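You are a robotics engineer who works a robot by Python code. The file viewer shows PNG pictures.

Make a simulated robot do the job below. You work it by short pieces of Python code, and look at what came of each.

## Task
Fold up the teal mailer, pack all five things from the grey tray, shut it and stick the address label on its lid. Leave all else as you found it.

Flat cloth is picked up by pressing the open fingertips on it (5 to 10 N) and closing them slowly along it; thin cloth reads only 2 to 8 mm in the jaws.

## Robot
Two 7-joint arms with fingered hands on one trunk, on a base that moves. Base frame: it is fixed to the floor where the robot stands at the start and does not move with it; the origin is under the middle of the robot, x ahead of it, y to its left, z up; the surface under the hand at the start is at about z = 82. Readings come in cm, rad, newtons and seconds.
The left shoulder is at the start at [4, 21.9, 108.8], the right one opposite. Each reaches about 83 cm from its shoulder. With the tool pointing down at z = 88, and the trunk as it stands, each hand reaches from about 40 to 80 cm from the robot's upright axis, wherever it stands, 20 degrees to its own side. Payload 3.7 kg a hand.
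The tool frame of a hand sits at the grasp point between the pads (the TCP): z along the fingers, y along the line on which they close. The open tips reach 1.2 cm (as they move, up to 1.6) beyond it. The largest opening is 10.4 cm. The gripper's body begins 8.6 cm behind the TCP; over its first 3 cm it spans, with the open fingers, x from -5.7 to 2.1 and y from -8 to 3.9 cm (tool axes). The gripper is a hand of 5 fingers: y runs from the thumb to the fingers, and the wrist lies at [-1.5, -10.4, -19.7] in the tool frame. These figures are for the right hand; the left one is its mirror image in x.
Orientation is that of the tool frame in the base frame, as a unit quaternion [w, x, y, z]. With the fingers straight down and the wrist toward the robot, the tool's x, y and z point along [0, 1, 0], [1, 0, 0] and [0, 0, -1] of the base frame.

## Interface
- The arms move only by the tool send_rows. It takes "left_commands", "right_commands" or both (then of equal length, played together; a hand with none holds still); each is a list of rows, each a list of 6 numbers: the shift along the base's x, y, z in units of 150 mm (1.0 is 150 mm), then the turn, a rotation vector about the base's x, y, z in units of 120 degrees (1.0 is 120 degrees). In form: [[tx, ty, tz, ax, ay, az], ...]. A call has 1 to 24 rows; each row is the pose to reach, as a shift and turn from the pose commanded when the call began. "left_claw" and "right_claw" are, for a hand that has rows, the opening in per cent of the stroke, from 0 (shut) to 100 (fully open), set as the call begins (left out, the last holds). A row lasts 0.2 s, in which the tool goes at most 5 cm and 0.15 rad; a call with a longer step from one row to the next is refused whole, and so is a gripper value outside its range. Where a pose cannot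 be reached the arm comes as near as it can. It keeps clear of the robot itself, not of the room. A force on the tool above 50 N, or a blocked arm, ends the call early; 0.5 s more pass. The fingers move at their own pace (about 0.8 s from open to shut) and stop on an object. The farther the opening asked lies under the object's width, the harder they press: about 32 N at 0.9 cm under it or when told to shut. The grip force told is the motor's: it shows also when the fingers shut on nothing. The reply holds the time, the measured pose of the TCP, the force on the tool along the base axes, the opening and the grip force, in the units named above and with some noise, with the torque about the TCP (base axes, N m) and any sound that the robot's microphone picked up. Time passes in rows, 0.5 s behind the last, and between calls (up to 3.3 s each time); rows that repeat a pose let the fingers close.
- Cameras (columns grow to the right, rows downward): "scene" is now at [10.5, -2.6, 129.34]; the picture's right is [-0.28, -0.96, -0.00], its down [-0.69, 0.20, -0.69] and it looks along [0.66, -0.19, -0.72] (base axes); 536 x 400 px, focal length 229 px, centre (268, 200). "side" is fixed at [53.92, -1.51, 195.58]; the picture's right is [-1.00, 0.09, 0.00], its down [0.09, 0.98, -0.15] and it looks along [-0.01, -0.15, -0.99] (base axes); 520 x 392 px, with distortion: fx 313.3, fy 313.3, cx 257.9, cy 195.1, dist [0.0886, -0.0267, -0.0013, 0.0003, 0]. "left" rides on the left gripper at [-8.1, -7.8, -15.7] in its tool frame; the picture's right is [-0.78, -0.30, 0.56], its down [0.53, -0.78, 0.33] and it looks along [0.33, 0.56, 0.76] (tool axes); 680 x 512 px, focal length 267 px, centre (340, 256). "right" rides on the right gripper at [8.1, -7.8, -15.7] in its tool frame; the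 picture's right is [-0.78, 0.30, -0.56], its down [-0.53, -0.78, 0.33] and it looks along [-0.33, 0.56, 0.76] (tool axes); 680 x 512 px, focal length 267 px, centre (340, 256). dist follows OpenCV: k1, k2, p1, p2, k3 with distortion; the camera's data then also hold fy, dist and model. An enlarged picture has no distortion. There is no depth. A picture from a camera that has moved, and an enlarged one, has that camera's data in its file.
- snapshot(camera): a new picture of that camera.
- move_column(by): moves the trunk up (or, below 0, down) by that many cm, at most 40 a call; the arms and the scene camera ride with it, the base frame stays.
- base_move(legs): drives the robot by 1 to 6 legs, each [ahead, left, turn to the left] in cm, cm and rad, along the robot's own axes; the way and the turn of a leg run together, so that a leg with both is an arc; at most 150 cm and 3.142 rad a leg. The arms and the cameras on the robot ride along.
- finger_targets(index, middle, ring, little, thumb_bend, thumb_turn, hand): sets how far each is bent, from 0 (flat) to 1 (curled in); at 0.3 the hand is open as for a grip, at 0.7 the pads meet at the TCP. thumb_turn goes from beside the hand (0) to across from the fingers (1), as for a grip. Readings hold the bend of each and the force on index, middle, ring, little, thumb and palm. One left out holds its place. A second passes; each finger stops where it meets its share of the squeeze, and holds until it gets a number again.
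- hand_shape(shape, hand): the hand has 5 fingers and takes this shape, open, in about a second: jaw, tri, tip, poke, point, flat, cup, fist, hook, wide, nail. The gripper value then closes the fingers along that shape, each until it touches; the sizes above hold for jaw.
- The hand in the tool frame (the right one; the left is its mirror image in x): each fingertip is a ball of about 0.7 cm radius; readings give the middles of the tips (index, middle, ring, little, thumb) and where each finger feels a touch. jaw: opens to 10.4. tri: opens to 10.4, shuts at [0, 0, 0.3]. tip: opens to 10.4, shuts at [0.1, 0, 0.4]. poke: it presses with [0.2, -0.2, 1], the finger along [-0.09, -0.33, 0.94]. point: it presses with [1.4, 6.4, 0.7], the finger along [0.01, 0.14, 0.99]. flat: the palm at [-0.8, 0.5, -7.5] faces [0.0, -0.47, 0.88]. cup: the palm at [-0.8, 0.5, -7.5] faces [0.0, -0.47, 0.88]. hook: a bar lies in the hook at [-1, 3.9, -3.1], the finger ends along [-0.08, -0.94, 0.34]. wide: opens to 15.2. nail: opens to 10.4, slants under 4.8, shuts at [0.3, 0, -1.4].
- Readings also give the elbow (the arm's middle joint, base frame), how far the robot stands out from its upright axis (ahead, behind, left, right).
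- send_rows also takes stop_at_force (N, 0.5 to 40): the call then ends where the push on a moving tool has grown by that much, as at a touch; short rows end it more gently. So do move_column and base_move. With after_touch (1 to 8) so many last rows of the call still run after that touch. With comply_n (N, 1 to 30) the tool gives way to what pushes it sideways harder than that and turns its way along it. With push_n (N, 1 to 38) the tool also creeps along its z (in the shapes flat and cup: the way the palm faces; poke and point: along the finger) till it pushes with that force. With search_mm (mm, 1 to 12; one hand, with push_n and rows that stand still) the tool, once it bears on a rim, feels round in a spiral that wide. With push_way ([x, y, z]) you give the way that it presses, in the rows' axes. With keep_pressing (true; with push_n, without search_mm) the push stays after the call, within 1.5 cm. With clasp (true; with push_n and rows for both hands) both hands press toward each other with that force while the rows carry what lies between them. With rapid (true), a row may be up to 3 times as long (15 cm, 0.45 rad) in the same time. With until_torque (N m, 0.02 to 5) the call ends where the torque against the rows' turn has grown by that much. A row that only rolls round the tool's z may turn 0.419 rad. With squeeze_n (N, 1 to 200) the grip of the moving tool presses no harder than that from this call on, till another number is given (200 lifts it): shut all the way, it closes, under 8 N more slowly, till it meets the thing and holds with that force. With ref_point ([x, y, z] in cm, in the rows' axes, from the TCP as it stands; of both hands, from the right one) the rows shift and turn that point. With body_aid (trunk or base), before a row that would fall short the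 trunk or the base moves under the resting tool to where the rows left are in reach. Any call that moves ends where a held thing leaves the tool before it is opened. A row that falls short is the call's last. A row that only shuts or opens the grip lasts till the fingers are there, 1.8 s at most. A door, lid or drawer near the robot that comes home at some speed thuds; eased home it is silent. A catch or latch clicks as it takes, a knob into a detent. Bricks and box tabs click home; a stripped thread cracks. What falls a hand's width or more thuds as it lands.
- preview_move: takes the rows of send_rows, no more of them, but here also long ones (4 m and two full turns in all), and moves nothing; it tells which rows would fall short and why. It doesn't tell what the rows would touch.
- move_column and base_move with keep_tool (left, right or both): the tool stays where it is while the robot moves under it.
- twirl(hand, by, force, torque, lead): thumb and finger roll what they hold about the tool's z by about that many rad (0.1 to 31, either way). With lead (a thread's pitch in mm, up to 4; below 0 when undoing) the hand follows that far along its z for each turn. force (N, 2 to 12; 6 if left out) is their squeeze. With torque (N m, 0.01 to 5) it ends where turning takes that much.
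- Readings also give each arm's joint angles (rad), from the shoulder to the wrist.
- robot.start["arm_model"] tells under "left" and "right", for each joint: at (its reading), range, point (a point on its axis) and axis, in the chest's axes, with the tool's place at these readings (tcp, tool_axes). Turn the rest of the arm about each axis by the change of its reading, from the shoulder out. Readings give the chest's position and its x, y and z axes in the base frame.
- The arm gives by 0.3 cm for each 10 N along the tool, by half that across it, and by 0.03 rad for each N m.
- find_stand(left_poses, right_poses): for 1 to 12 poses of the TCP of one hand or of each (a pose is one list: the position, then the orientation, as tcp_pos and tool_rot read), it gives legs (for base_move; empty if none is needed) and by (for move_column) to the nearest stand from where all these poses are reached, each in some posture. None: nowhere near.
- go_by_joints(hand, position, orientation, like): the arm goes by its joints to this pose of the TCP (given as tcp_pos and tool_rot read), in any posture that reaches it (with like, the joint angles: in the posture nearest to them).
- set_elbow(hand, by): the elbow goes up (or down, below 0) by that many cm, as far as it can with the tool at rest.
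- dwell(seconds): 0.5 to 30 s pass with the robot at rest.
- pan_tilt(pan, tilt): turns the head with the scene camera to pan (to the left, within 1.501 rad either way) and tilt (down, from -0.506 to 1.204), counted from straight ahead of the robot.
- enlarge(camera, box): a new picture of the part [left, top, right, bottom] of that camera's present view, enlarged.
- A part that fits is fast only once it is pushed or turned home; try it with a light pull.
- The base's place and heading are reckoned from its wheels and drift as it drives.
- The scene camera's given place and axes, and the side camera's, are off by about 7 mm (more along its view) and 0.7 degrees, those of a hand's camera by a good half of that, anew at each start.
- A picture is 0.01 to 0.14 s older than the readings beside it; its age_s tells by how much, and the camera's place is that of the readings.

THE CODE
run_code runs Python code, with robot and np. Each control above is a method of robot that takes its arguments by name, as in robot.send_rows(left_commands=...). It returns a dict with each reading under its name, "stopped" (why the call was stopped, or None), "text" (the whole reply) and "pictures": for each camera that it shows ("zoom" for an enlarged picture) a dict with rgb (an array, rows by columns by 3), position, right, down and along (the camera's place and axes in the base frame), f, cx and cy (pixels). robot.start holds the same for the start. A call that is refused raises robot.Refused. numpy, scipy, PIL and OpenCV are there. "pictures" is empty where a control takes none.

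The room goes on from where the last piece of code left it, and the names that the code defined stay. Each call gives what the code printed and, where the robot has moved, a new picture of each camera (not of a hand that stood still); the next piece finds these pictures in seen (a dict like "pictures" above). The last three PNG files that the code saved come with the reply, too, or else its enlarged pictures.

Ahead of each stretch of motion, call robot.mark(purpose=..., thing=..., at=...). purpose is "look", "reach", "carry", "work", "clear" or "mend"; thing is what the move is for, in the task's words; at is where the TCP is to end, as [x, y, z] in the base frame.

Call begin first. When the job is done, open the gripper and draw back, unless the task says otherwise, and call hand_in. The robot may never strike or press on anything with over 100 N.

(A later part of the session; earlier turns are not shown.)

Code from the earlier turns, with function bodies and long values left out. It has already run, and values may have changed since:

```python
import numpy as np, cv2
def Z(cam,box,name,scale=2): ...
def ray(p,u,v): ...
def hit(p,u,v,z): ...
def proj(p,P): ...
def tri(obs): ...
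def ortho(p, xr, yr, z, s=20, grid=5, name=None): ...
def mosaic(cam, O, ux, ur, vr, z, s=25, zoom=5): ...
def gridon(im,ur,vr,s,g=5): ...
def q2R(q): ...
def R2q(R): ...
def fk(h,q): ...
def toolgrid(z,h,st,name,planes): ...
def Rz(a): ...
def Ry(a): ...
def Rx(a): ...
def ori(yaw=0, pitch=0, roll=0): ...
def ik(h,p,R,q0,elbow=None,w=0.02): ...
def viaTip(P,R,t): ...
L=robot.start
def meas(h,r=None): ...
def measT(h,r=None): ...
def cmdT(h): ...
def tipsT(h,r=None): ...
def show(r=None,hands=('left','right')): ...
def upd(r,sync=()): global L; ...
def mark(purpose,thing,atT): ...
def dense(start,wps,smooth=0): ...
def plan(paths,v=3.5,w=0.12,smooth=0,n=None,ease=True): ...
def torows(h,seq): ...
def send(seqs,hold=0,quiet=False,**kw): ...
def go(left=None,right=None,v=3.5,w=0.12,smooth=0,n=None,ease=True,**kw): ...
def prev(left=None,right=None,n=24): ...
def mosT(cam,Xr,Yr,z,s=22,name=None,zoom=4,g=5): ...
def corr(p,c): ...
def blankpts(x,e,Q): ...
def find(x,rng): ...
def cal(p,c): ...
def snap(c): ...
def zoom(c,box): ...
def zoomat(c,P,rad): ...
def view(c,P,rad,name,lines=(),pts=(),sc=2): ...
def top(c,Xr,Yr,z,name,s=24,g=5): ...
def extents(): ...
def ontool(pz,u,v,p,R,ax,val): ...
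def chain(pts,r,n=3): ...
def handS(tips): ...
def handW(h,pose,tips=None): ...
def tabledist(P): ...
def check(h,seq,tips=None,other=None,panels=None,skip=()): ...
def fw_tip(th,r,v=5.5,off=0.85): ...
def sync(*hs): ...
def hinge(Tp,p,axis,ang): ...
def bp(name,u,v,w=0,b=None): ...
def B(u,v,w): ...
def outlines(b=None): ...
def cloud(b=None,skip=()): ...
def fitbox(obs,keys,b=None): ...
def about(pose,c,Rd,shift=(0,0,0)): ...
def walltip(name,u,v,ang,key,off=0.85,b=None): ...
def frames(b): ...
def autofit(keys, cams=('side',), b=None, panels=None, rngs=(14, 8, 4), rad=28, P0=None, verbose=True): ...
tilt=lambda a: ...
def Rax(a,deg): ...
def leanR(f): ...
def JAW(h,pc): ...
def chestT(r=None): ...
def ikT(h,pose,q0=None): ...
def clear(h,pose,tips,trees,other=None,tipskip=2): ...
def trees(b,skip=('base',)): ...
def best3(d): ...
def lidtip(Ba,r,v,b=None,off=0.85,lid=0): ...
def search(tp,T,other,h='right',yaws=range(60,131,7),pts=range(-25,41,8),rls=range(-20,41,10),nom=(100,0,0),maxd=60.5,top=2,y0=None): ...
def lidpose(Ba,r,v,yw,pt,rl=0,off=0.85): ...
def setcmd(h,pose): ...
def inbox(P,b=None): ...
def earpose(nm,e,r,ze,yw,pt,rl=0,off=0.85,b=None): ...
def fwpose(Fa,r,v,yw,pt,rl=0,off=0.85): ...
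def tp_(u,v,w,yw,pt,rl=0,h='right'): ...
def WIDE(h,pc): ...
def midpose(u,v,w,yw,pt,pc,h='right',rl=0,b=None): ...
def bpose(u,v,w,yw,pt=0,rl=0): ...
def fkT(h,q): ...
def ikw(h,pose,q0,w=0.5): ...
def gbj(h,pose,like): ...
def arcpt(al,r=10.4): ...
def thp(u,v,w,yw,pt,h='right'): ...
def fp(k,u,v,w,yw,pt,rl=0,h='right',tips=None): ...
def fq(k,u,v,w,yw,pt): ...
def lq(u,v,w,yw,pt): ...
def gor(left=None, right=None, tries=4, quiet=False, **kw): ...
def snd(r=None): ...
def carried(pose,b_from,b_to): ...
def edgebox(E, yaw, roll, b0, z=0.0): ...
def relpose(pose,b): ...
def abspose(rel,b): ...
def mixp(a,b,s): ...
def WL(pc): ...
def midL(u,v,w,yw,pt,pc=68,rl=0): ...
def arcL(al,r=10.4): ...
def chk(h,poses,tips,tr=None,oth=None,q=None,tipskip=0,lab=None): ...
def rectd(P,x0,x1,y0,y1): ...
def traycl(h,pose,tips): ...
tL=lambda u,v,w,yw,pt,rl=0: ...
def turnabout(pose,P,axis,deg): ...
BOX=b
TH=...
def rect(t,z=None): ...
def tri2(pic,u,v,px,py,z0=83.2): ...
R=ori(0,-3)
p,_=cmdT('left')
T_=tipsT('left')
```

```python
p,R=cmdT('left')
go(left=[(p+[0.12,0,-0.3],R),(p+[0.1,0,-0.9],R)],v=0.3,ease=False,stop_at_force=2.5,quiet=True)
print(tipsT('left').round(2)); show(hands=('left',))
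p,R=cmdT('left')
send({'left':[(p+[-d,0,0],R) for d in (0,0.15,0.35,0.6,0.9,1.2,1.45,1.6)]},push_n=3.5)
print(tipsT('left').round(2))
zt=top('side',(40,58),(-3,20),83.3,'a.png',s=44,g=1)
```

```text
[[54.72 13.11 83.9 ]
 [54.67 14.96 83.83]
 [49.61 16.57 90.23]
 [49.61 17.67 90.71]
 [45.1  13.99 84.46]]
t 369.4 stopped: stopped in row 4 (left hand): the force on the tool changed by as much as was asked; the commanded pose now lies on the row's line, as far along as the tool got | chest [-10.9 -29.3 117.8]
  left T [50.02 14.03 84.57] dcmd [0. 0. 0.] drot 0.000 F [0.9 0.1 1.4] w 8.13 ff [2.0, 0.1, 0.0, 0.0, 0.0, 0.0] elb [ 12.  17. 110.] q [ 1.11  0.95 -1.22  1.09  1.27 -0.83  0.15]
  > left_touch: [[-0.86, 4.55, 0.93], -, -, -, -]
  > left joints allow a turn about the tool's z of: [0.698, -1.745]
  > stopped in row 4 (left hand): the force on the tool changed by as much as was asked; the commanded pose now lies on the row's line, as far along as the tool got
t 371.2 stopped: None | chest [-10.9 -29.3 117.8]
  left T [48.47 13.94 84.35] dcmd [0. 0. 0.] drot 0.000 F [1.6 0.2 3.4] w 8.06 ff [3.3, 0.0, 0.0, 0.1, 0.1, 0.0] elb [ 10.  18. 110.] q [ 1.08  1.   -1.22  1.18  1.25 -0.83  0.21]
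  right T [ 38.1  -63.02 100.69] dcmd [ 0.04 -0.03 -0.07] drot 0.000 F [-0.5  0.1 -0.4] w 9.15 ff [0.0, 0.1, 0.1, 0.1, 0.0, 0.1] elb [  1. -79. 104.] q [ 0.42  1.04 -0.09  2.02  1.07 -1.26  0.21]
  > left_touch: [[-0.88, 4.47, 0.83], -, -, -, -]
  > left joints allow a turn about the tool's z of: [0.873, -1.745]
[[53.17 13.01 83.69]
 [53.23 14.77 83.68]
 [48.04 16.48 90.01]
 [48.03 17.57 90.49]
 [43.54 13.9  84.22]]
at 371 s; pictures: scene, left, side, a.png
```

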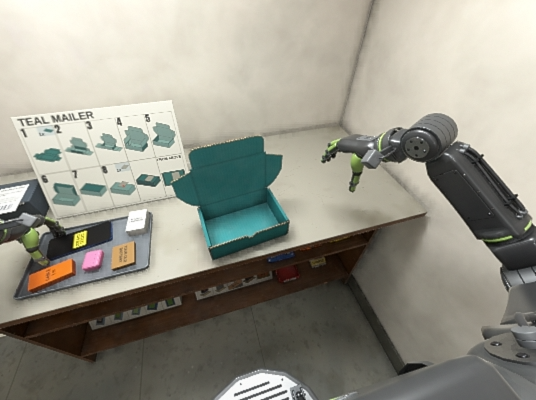

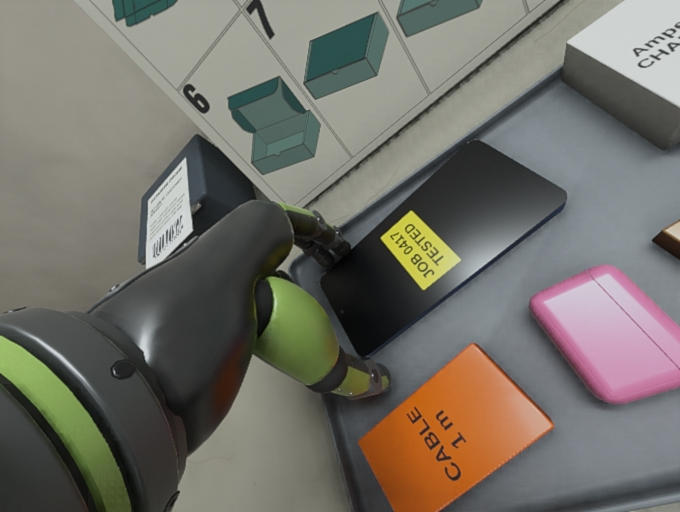

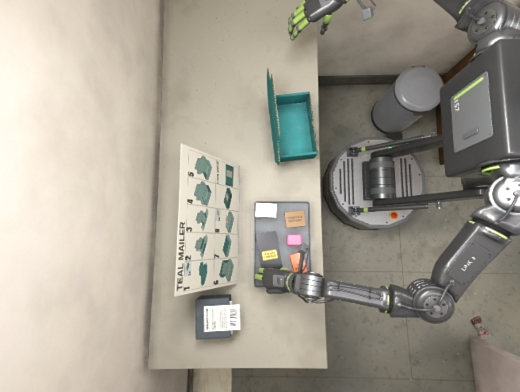

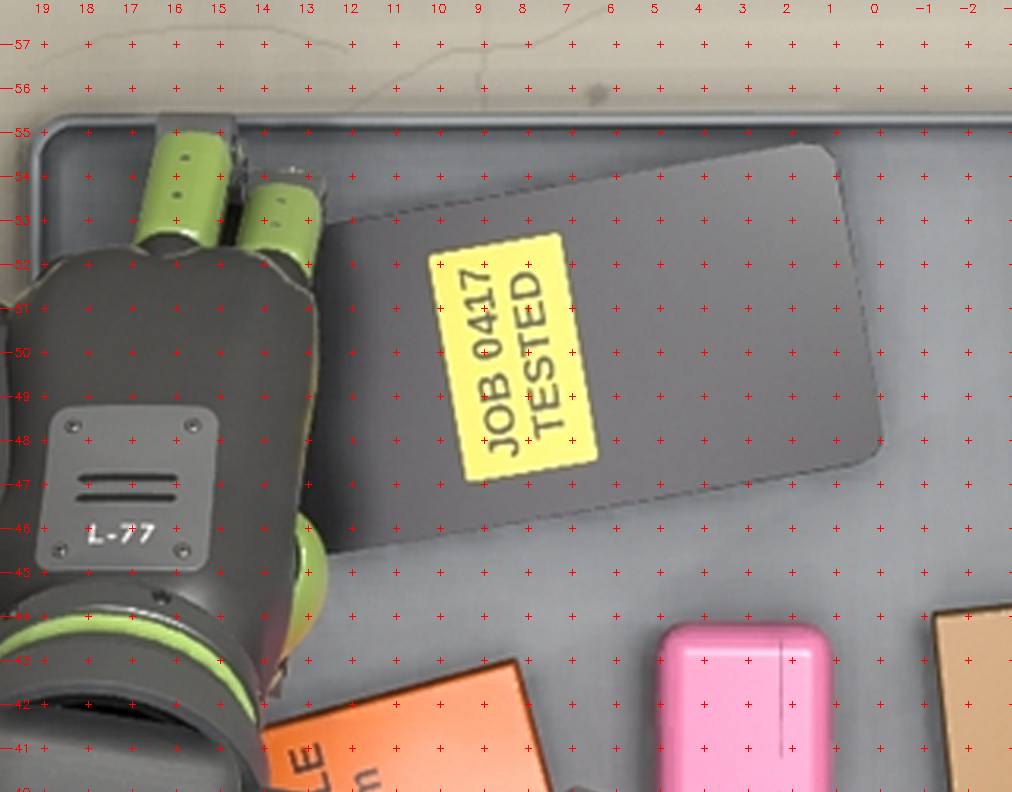

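```python
TH['phone'].update(c=(49.87,8.35),yaw=9.6)
R=ori(9.6,0); p,R0_=cmdT('left')
g=np.array([49.5,9.6,83.5])
mark('reach','phone',g)
go(left=[(p+[0.3,-0.2,0.55],R0_),(g+[0,0,1.1],R)],v=1.6,quiet=True)
print(tipsT('left').round(2))
```

```text
[[54.04  9.49 84.09]
 [53.72 11.15 84.05]
 [48.16 11.85 90.14]
 [47.95 12.91 90.64]
 [44.45  8.66 84.11]]
at 373 s; pictures: scene, left, side
```

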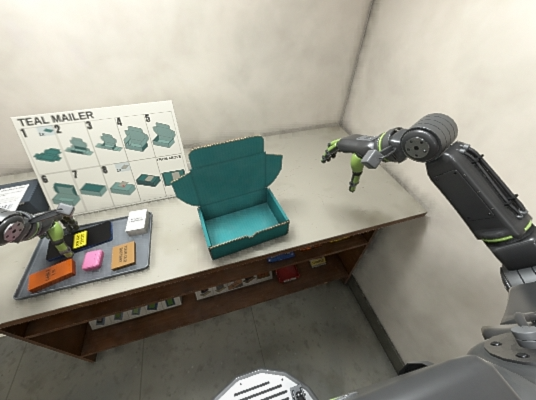

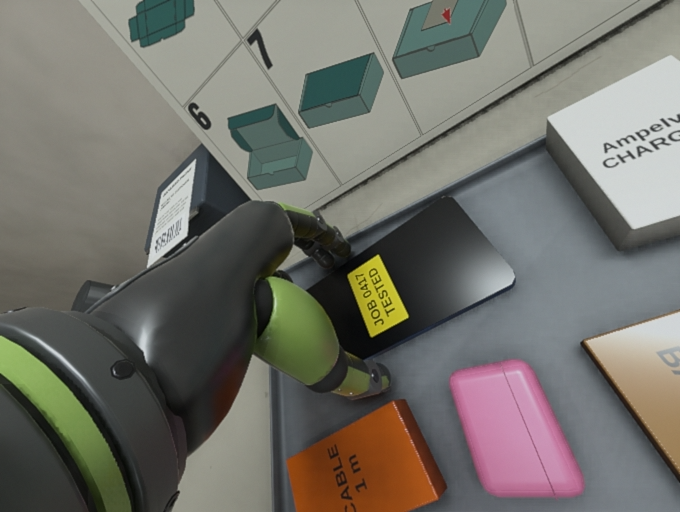

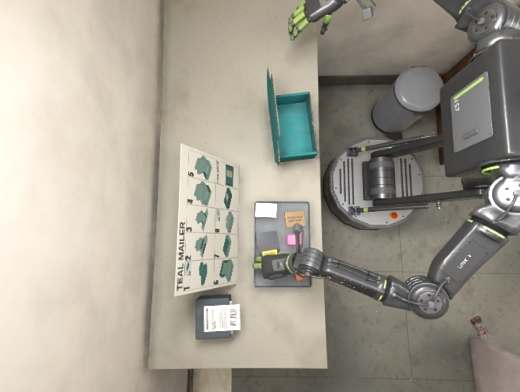

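```python
go(left=[(g+[0.2,0,0.7],R),(g+[0.2,0,-0.3],R)],v=0.35,ease=False,stop_at_force=4)
print(tipsT('left').round(2))
```

```text
t 374.3 stopped: stopped in row 5 (left hand): the force on the tool changed by as much as was asked; the commanded pose now lies on the row's line, as far along as the tool got | chest [-10.9 -29.3 117.8]
  left T [49.71  9.71 83.64] dcmd [0. 0. 0.] drot 0.000 F [-1.1 -0.   1.7] w 8.03 ff [0.0, 2.2, 0.1, 0.1, 0.0, 0.0] elb [ 11.  17. 108.] q [ 1.06  0.94 -1.24  1.3   0.91 -0.87  0.68]
  right T [ 38.12 -63.01 100.68] dcmd [ 0.06 -0.02 -0.08] drot 0.000 F [ 0.1 -0.4  0.8] w 9.15 ff [0.0, 0.0, 0.1, 0.0, 0.0, 0.0] elb [  1. -79. 104.] q [ 0.42  1.04 -0.09  2.02  1.07 -1.26  0.21]
  > left_touch: [-, [0.95, 4.78, 1.21], -, -, -]
  > left joints allow a turn about the tool's z of: [1.222, -1.745]
  > stopped in row 5 (left hand): the force on the tool changed by as much as was asked; the commanded pose now lies on the row's line, as far along as the tool got
[[54.48  9.65 83.28]
 [54.16 11.31 83.24]
 [48.57 12.   89.31]
 [48.36 13.06 89.81]
 [44.88  8.82 83.25]]
at 374 s; pictures: scene, left, side
```

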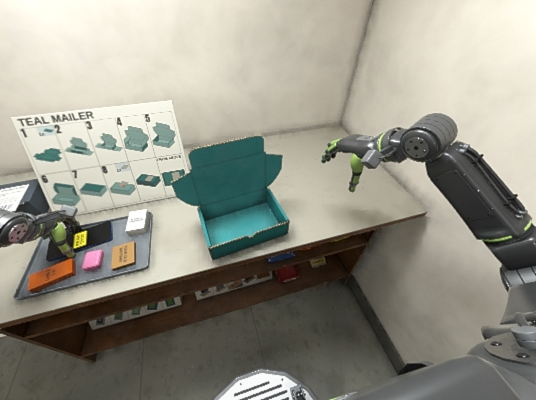

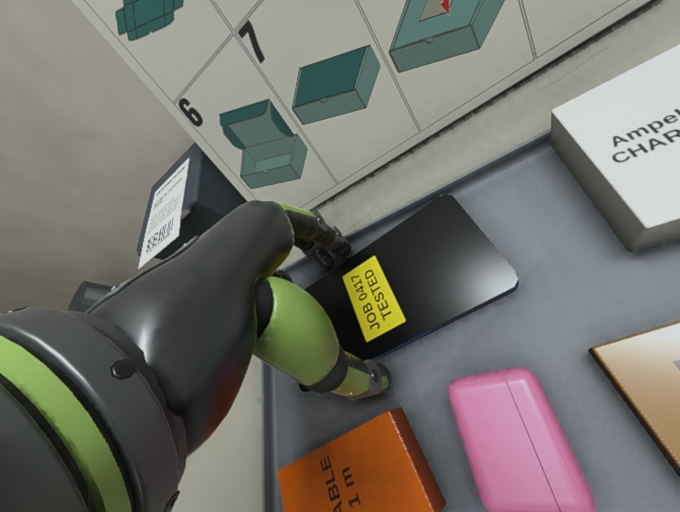

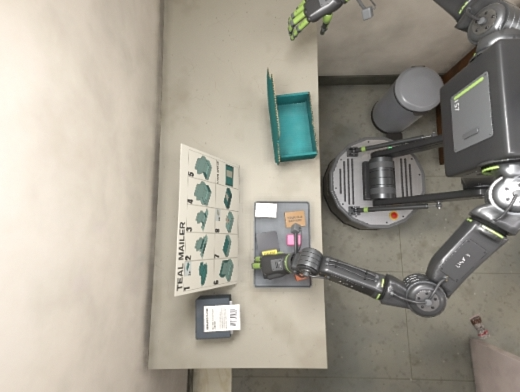

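```python
p,R=cmdT('left')
send({'left':[(p,R)]*9},left_claw=0,squeeze_n=14,push_n=5)
print(tipsT('left').round(2), L['left_gripper_force'],L['left_fingertips'])
zl=view('left',[50,9,83.3],6,'a.png',sc=2)
```

```text
t 377.5 stopped: None | chest [-10.9 -29.3 117.8]
  left T [49.8   9.59 83.57] dcmd [0. 0. 0.] drot 0.000 F [0.9 0.7 5.3] w 6.76 ff [8.0, 9.3, 0.0, 0.0, 13.5, 0.1] elb [ 11.  17. 108.] q [ 1.06  0.94 -1.24  1.3   0.91 -0.87  0.69]
  right T [ 38.1  -63.03 100.69] dcmd [ 0.04 -0.04 -0.07] drot 0.000 F [-0.3  0.1  0.6] w 9.15 ff [0.0, 0.0, 0.0, 0.0, 0.0, 0.0] elb [  1. -79. 104.] q [ 0.42  1.04 -0.09  2.02  1.07 -1.26  0.21]
  > left_touch: [[-0.95, 3.69, 0.38], [0.91, 3.83, 0.61], -, -, [-0.04, -3.78, 0.28]]
  > left joints allow a turn about the tool's z of: [1.222, -1.745]
[[54.06  9.44 83.17]
 [53.79 11.13 83.31]
 [48.9  11.88 90.06]
 [48.61 13.02 90.71]
 [45.64  8.9  83.27]] 13.7 [[-0.88, 4.18, 0.39], [0.83, 4.2, 0.27], [2.46, -0.49, -6.47], [3.64, -0.58, -7.11], [0.02, -4.21, 0.3]]
at 378 s; pictures: scene, left, side, a.png
```

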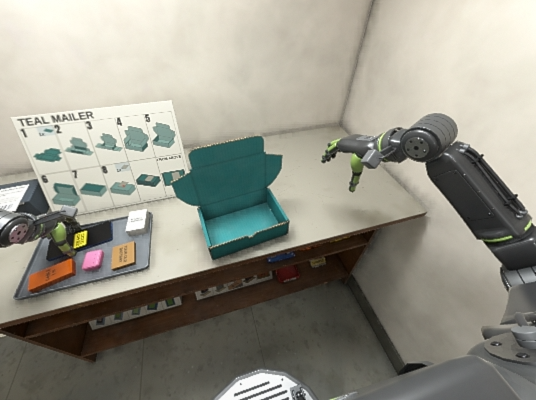

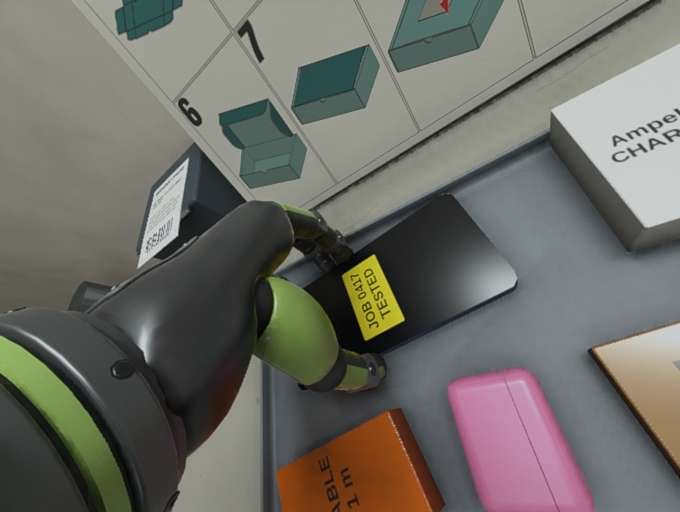

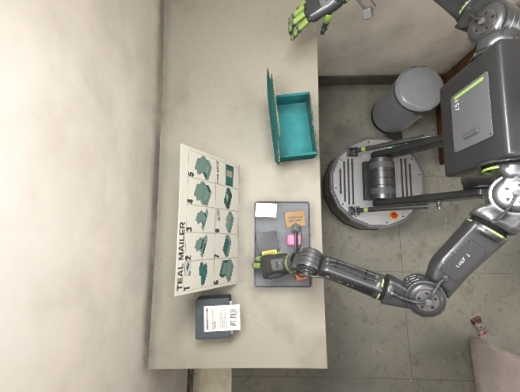

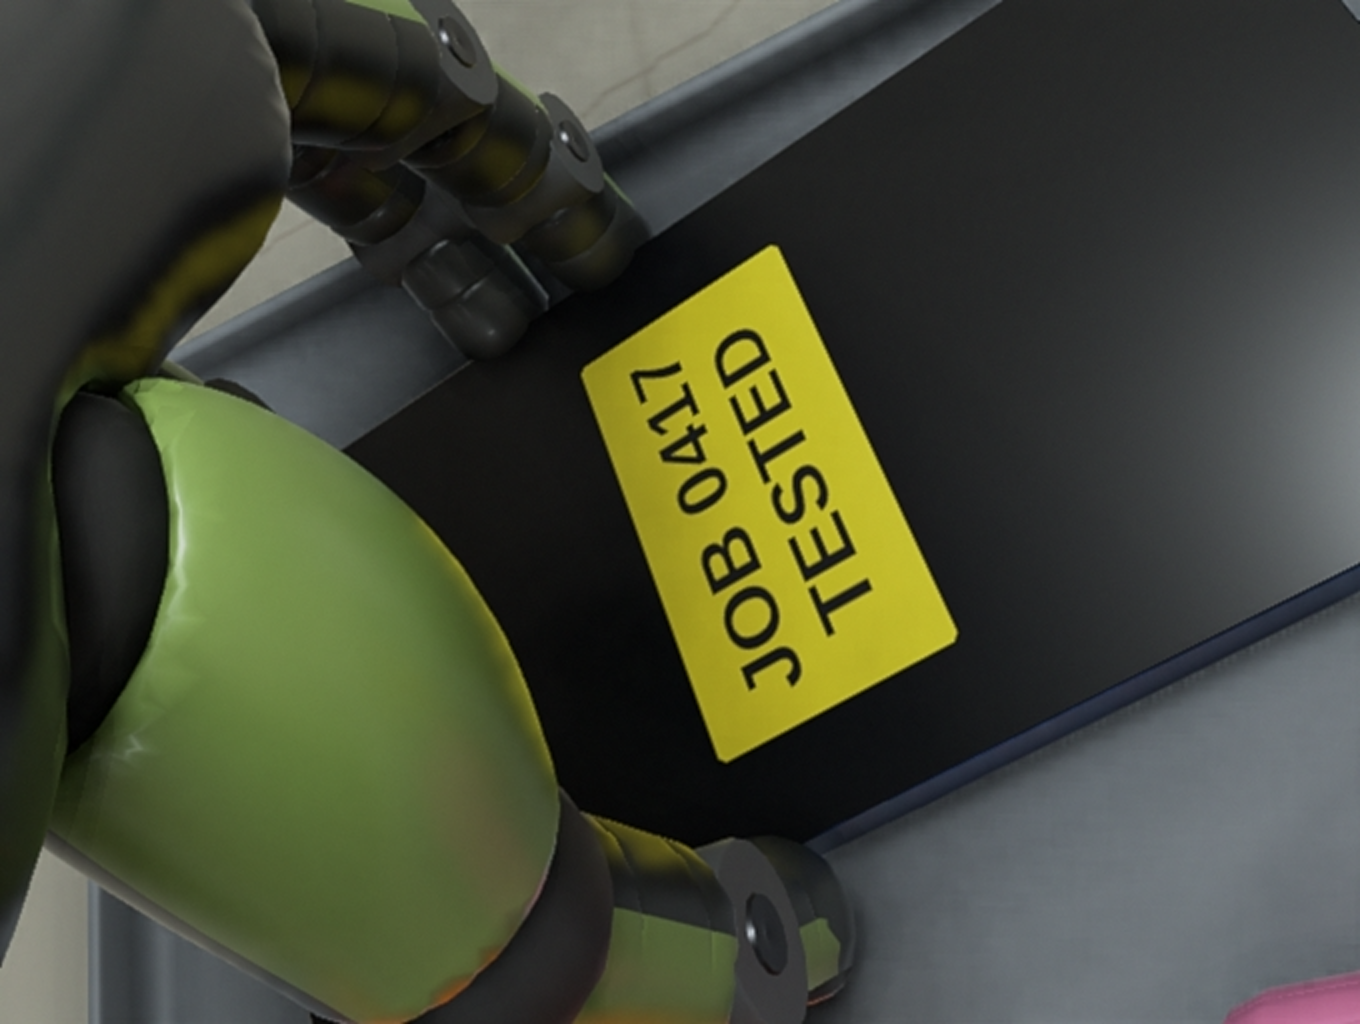

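```python
p,R=cmdT('left')
mark('carry','phone',B(0,1.3,1.4))
send({'left':[(p+[-0.1*d,0,d],R) for d in (0.1,0.3,0.7,1.3,2.0)]})
print(tipsT('left').round(2), L['left_gripper_force'],L['left_fingertips'])
zl=view('left',[49,7,85],8,'a.png',sc=2)
zc=view('scene',[49,8,85],9,'b.png',sc=2)
```

```text
t 378.9 stopped: None | chest [-10.8 -29.3 117.8]
  left T [49.47  9.61 85.31] dcmd [-0.12  0.02 -0.26] drot 0.006 F [-0.1  0.4 -1.2] w 6.79 ff [7.5, 6.7, 0.0, 0.0, 14.1, 0.0] elb [ 11.  17. 109.] q [ 1.08  0.96 -1.22  1.34  0.92 -0.91  0.68]
  right T [ 38.11 -63.   100.7 ] dcmd [ 0.05 -0.01 -0.06] drot 0.000 F [-0.1  1.2 -0.7] w 9.15 ff [0.0, 0.0, 0.0, 0.0, 0.1, 0.1] elb [  1. -79. 104.] q [ 0.42  1.04 -0.09  2.02  1.07 -1.26  0.21]
  > left_touch: [[-0.91, 3.56, 0.39], [0.91, 3.64, 0.48], -, -, [0.03, -3.82, 0.38]]
  > left joints allow a turn about the tool's z of: [1.222, -1.745]
[[53.74  9.46 84.89]
 [53.36 11.14 84.98]
 [48.61 11.9  91.8 ]
 [48.33 13.05 92.45]
 [45.26  8.88 85.03]] 13.7 [[-0.88, 4.18, 0.39], [0.84, 4.09, 0.32], [2.46, -0.49, -6.47], [3.64, -0.58, -7.11], [-0.01, -4.27, 0.3]]
at 379 s; pictures: scene, left, side, a.png, b.png
```

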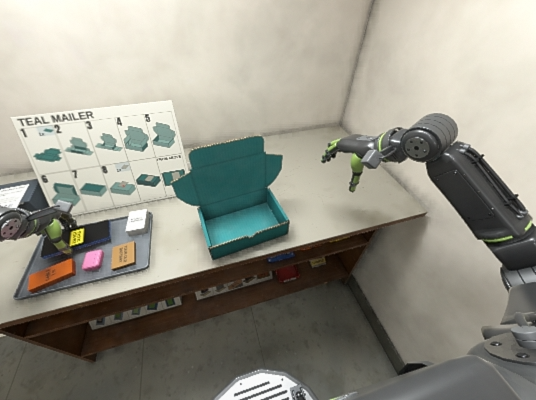

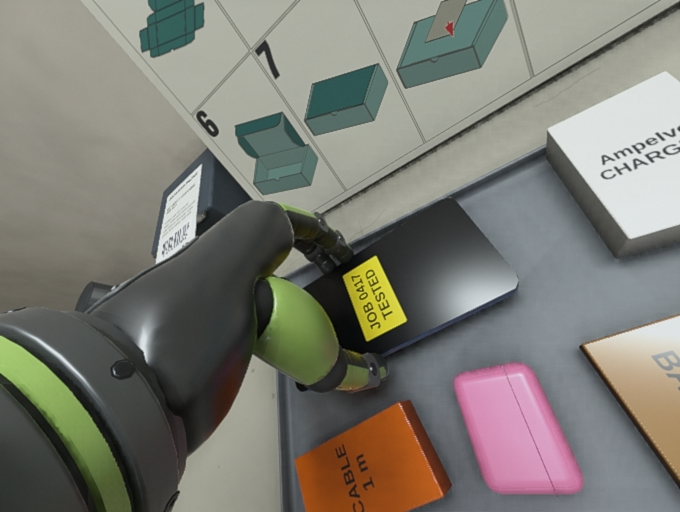

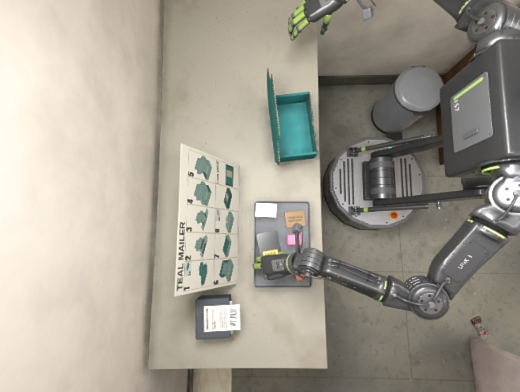

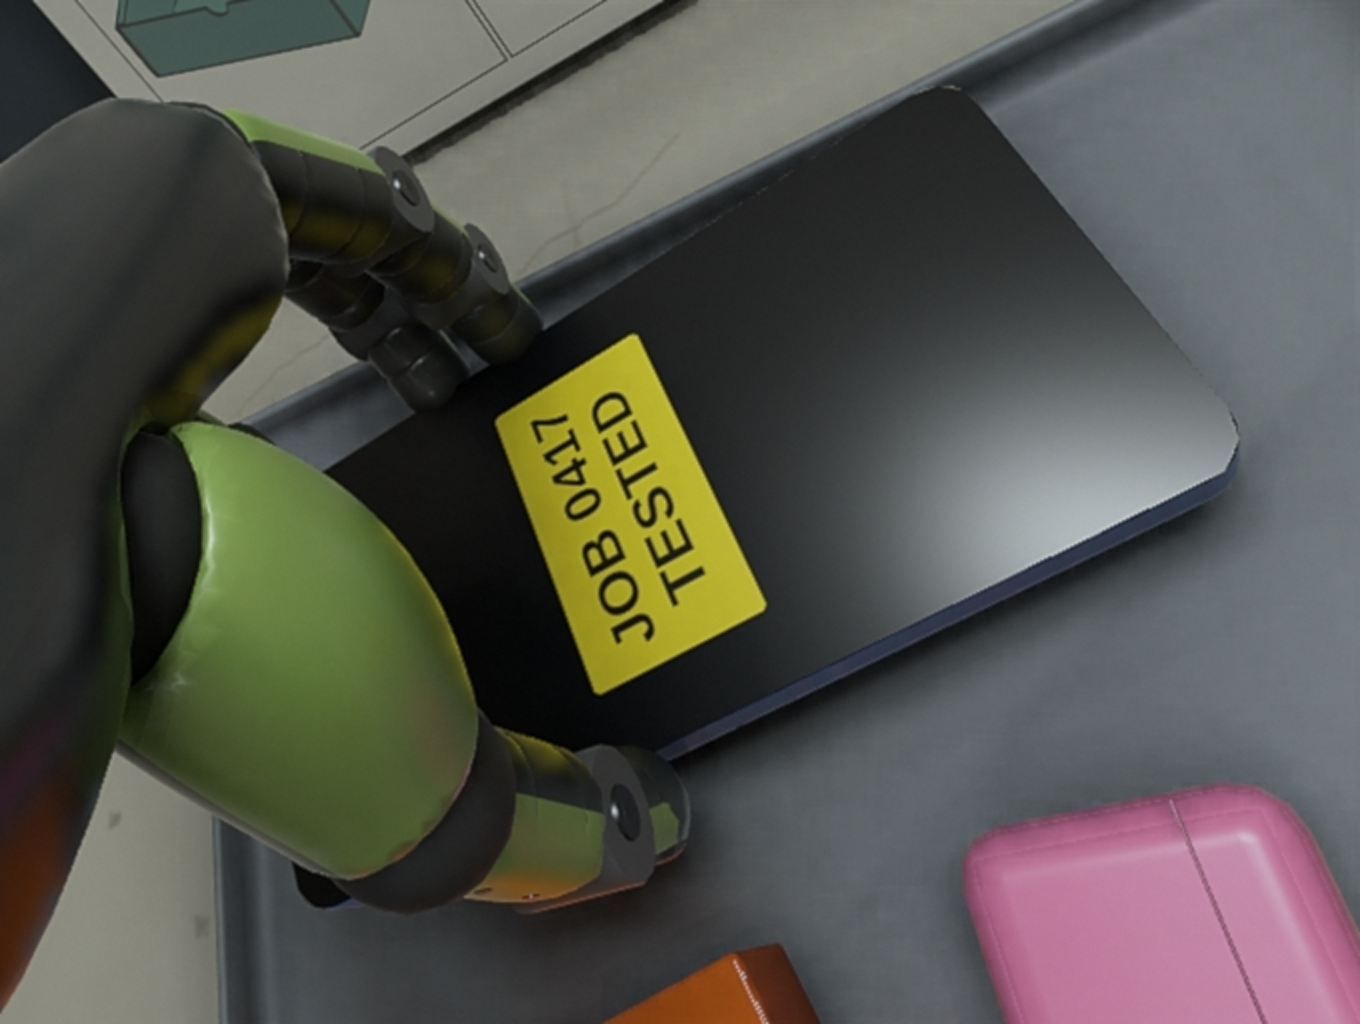

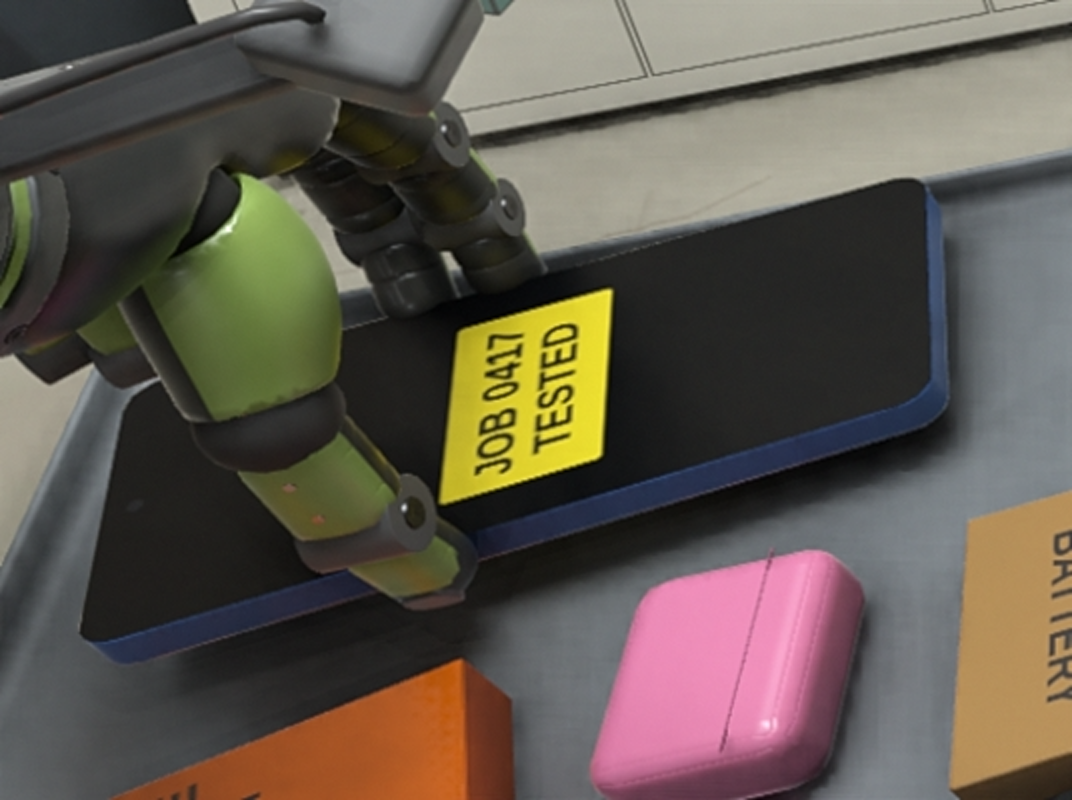

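```python
TT=trees(BOX)
def item_pts(pose,rel,size,h):
    # rel: (centre of underside, R) of the thing in the tool frame
    a,b=np.array(size)/2; G=np.array([[x,y,z] for x in np.linspace(-a,a,7) for y in np.linspace(-b,b,11) for z in (0,h)])
    return pose[0]+(rel[0]+G@rel[1].T)@pose[1].T
def mkrel(pose,c,yaw): return (pose[1].T@(np.array(c,float)-pose[0]),pose[1].T@Rz(yaw))
gp=(np.array([49.8,9.59,83.57]),ori(9.6)); relP=mkrel(gp,[49.87+0.1,8.35,82.43],9.6)
Rb=ori(BOX['yaw'])
wps=[(np.array([47.5,6,88.2]),ori(9.6)),(np.array([42,-10,91.3]),ori(8.5)),(B(-1.3,9,9.3),Rb),(B(-0.6,1.3,9.0),Rb),(B(-0.3,1.25,2.3),Rb)]
sl=plan({'left':wps},v=3.2,smooth=2)['left']; q=None
for a in sl:
    q,e,pts,mg=ikT('left',a,q); c=clear('left',a,None,TT,handW('right',measT('right')),0); P=item_pts(a,relP,(7.35,15.9),0.85)
    print(a[0].round(1),best3(c),'item %.1f'%min(t.query(P)[0].min() for t in TT.values()),'low %.1f'%P[:,2].min(),'mg %.2f'%mg)
print(len(sl),robot.preview_move(left_commands=torows('left',sl[:24]))['text'])
```

```text
[48.9  8.4 86.5] table 3.2, dL 18.2, lid 23.2 item 21.5 low 85.3 mg 1.02
[47.6  6.  87.9] table 4.7, dL 16.8, lid 21.5 item 18.8 low 86.8 mg 0.96
[46.6  3.3 88.7] table 5.5, dL 15.0, lid 19.4 item 16.2 low 87.6 mg 0.90
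[45.6  0.5 89.3] table 6.0, dL 13.5, lid 17.4 item 13.6 low 88.1 mg 0.82
[44.6 -2.3 89.8] table 6.5, dL 12.3, tuck 15.6 item 11.0 low 88.7 mg 0.75
[43.7 -5.2 90.4] table 7.1, dL 11.8, tuck 14.0 item 8.4 low 89.2 mg 0.70
[42.7 -8.  90.9] table 7.6, dL 11.2, tuck 12.9 item 5.8 low 89.8 mg 0.65
[ 41.9 -10.9  91.3] table 8.0, dL 8.5, tuck 12.1 item 3.2 low 90.1 mg 0.62
[ 41.4 -13.9  91.3] dL 5.9, table 8.1, sL 10.8 item 1.4 low 90.2 mg 0.62
[ 41.  -16.9  91.3] dL 3.3, sL 8.0, tL 8.0 item 1.5 low 90.2 mg 0.62
[ 40.5 -19.9  91.4] dL 1.5, sL 5.2, tL 5.2 item 1.6 low 90.2 mg 0.60
[ 40.  -22.9  91.4] dL 1.5, sL 2.7, tL 2.7 item 1.6 low 90.2 mg 0.58
[ 39.6 -25.9  91.4] tL 1.6, iL 1.6, sL 1.6 item 1.6 low 90.3 mg 0.57
[ 39.4 -28.9  91.4] tL 1.9, iL 1.9, sL 2.2 item 1.6 low 90.3 mg 0.56
[ 39.9 -31.9  91.3] F 2.5, lid 2.6, tL 3.9 item 1.5 low 90.2 mg 0.56
[ 40.5 -34.9  91.1] lid 2.3, F 2.5, B 4.1 item 1.8 low 90.0 mg 0.50
[ 41.  -36.3  88.8] F 1.3, lid 2.1, B 2.9 item 2.7 low 87.7 mg 0.45
[ 41.1 -36.3  85.8] F 0.8, lid 2.0, B 2.2 item 2.7 low 84.7 mg 0.45
[ 41.2 -36.3  84.4] F 0.8, table 1.2, B 1.9 item 2.7 low 83.3 mg 0.45
19 every row is in reach
left fingertips at the last pose, as now bent (base frame): [[41.7, -40.5, 83.7], [41.6, -38.7, 83.7], [37.0, -37.3, 90.6], [36.9, -36.1, 91.1], [33.3, -40.1, 83.8]]
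at 379 s; pictures: scene, side
```

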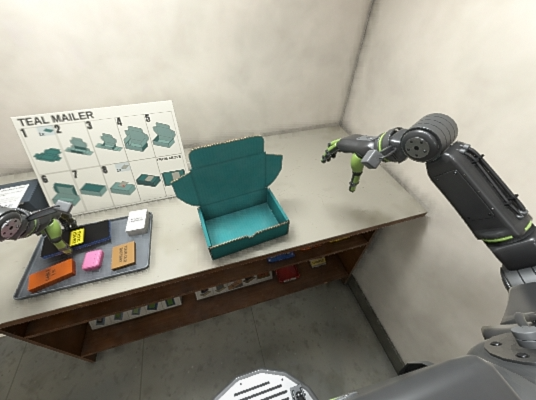

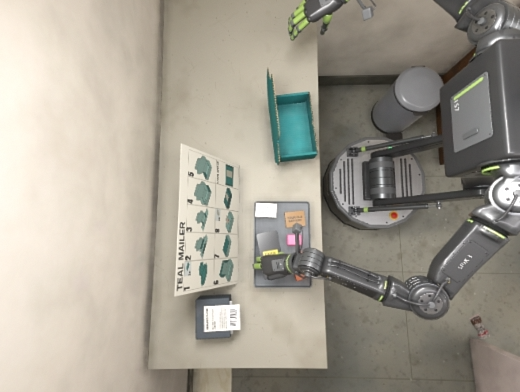

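```python
wps=[(np.array([47.5,6,88.2]),ori(9.6)),(np.array([41.8,-10,91.5]),ori(8.5)),(B(-1.4,9,9.5),Rb),(B(-0.3,1.3,9.2),Rb),(B(0.1,1.25,2.2),Rb)]
r=go(left=wps,v=3.2,smooth=2)
print(L['left_fingertips'])
if not r['stopped'] and L['left_width']>6:
    go(left=[(B(0.1,1.25,1.0),Rb)],v=0.35,ease=False,stop_at_force=3)
```

```text
t 383.6 stopped: None | chest [-10.9 -29.4 117.8]
  left T [ 41.44 -36.08  84.01] dcmd [-0.13  0.18 -0.32] drot 0.013 F [ 0.1  0.9 -1.5] w 6.7 ff [7.4, 6.4, 0.1, 0.0, 13.8, 0.0] elb [ 22.  -7. 104.] q [ 1.11  0.06 -1.43  1.4   0.46 -1.51  1.46]
  right T [ 38.2  -62.99 100.77] dcmd [0.14 0.   0.01] drot 0.003 F [0.1 0.  0.1] w 9.15 ff [0.0, 0.0, 0.1, 0.0, 0.0, 0.0] elb [  1. -78. 104.] q [ 0.42  1.04 -0.1   2.02  1.07 -1.26  0.21]
  > left_touch: [[-0.88, 3.6, 0.4], [0.89, 3.63, 0.4], -, -, [0.01, -3.72, 0.28]]
  > left joints allow a turn about the tool's z of: [2.269, -1.047]
[[-0.88, 4.18, 0.39], [0.84, 4.09, 0.32], [2.42, -0.39, -6.55], [3.64, -0.58, -7.11], [0.08, -4.3, 0.3]]
t 384.8 stopped: stopped in row 3 (left hand): the force on the tool changed by as much as was asked; the commanded pose now lies on the row's line, as far along as the tool got | chest [-10.9 -29.4 117.8]
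  left T [ 41.62 -35.92  83.51] dcmd [0. 0. 0.] drot 0.000 F [-0.2 -0.1 -1.6] w 6.71 ff [7.6, 6.4, 0.1, 0.1, 13.7, 0.0] elb [ 21.  -8. 104.] q [ 1.1   0.06 -1.43  1.4   0.46 -1.5   1.46]
  right T [ 38.2  -62.98 100.76] dcmd [0.14 0.01 0.  ] drot 0.003 F [-0.5  0.3 -0.4] w 9.15 ff [0.1, 0.0, 0.1, 0.0, 0.0, 0.0] elb [  1. -78. 104.] q [ 0.42  1.04 -0.1   2.02  1.07 -1.26  0.21]
  > left_touch: [[-0.94, 3.53, 0.36], [0.88, 3.64, 0.4], -, -, [0.02, -3.82, 0.32]]
  > left joints allow a turn about the tool's z of: [2.269, -1.047]
  > stopped in row 3 (left hand): the force on the tool changed by as much as was asked; the commanded pose now lies on the row's line, as far along as the tool got
at 385 s; pictures: scene, left, side
```

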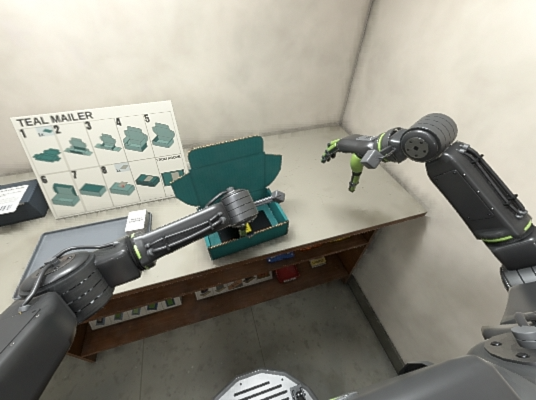

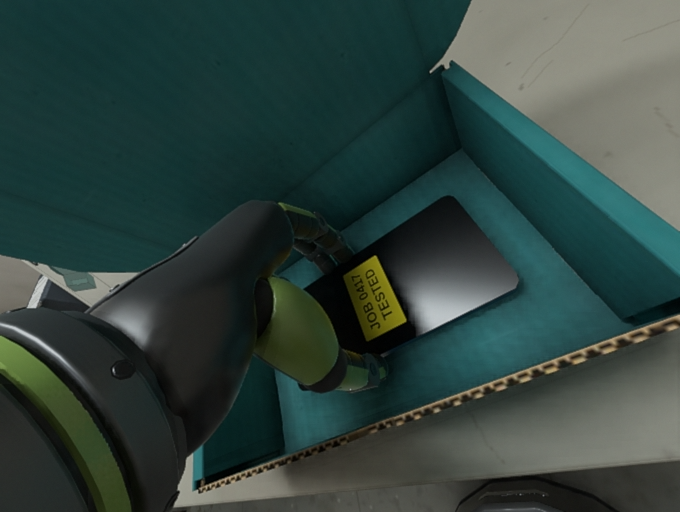

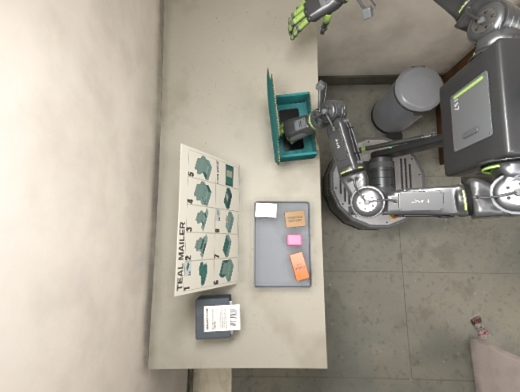

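```python
p,R=cmdT('left')
TH['charger']['c']=(51.27,-7.15)
gC=(np.array([51.27,-7.15,84.85]),ori(-2.2))
mark('clear','phone',p+[0,0,8])
send({'left':[(p,R)]*2},left_claw=77,quiet=True); show(hands=('left',))
wps=[(B(-0.3,1.5,9.4),Rb),(B(-1.8,10,9.6),ori(5)),(np.array([41,-14,91.3]),ori(1)),(gC[0]+[0,0,3.6],gC[1])]
sl=plan({'left':wps},v=4,smooth=2)['left']
for a in sl: print(a[0].round(1),best3(clear('left',a,None,TT,None,0)))
```

```text
t 386.3 stopped: None | chest [-10.9 -29.4 117.8]
  left T [ 41.42 -36.06  83.58] dcmd [-0.2  -0.15  0.07] drot 0.003 F [0.1 0.5 1.7] w 8.03 ff [0.0, 0.7, 0.0, 0.1, 0.0, 0.0] elb [ 22.  -8. 104.] q [ 1.1   0.06 -1.43  1.4   0.46 -1.5   1.46]
  > left_touch: [-, [1.33, 5.02, 1.28], -, -, -]
  > left joints allow a turn about the tool's z of: [2.269, -1.047]
[ 41.5 -36.   85.6] F 0.9, B 1.4, lid 1.5
[ 41.3 -36.   89.5] F 1.6, lid 1.7, B 2.2
[ 40.4 -33.7  91.6] lid 2.2, F 2.6, B 3.7
[ 39.2 -30.   91.7] F 2.4, iL 2.6, tL 2.6
[ 38.8 -26.2  91.7] iL 1.8, tL 1.8, sL 1.9
[ 39.5 -22.4  91.6] dL 1.9, tL 3.0, sL 3.0
[ 40.2 -18.6  91.4] dL 2.3, tL 6.0, sL 6.0
[ 41.  -14.9  91.3] dL 4.7, table 7.9, tL 9.4
[ 43.6 -12.2  90.6] dL 6.5, table 7.2, tuck 11.5
[ 46.7 -10.2  89.7] table 6.4, dL 8.6, tuck 10.3
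[49.9 -8.1 88.8] table 5.5, dL 7.1, lid 10.0
[51.3 -7.2 88.4] table 5.1, dL 6.7, lid 10.2
at 386 s; pictures: scene, left, side
```

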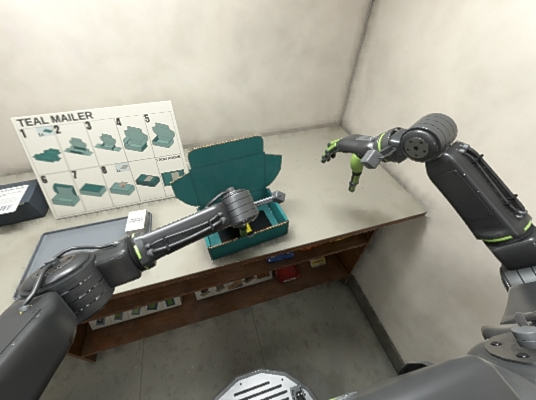

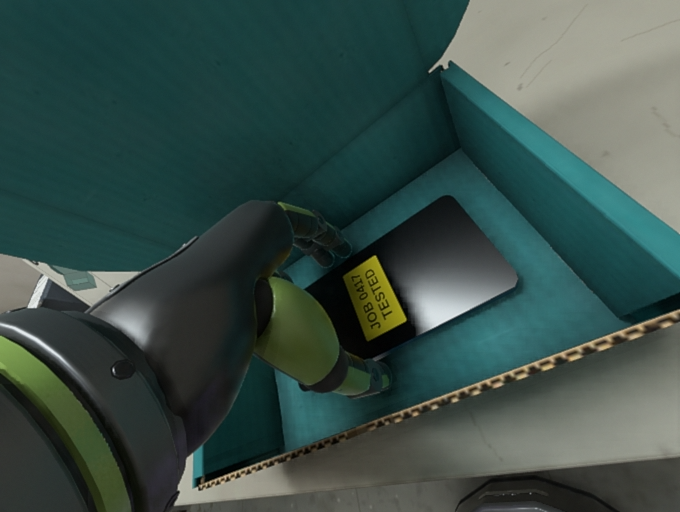

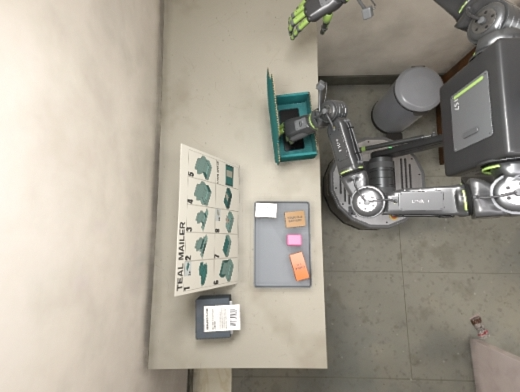

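```python
mark('reach','charger',gC[0])
send({'left':sl})
zl=view('left',[50,-7,84],8,'a.png',lines=[rect(TH['charger']),rect(TH['charger'],82.45)],sc=2)
zs=view('side',B(0,0,1),14,'b.png',lines=outlines(BOX),sc=2)
```

```text
t 389.8 stopped: None | chest [-10.9 -29.4 118. ]
  left T [51.08 -7.55 88.31] dcmd [-0.19 -0.4  -0.14] drot 0.006 F [0.2 0.7 0.4] w 7.92 ff [0.0, 0.0, 0.0, 0.0, 0.1, 0.0] elb [ 17.  11. 108.] q [ 1.15  0.71 -1.23  1.45  0.81 -1.09  0.76]
  right T [ 38.19 -62.94 100.78] dcmd [0.14 0.05 0.02] drot 0.001 F [ 0.5  0.4 -0.6] w 9.15 ff [0.0, 0.0, 0.0, 0.0, 0.0, 0.1] elb [  1. -79. 104.] q [ 0.42  1.04 -0.09  2.02  1.07 -1.26  0.21]
  > left joints allow a turn about the tool's z of: [1.396, -1.745]
at 390 s; pictures: scene, left, side, a.png, b.png
```

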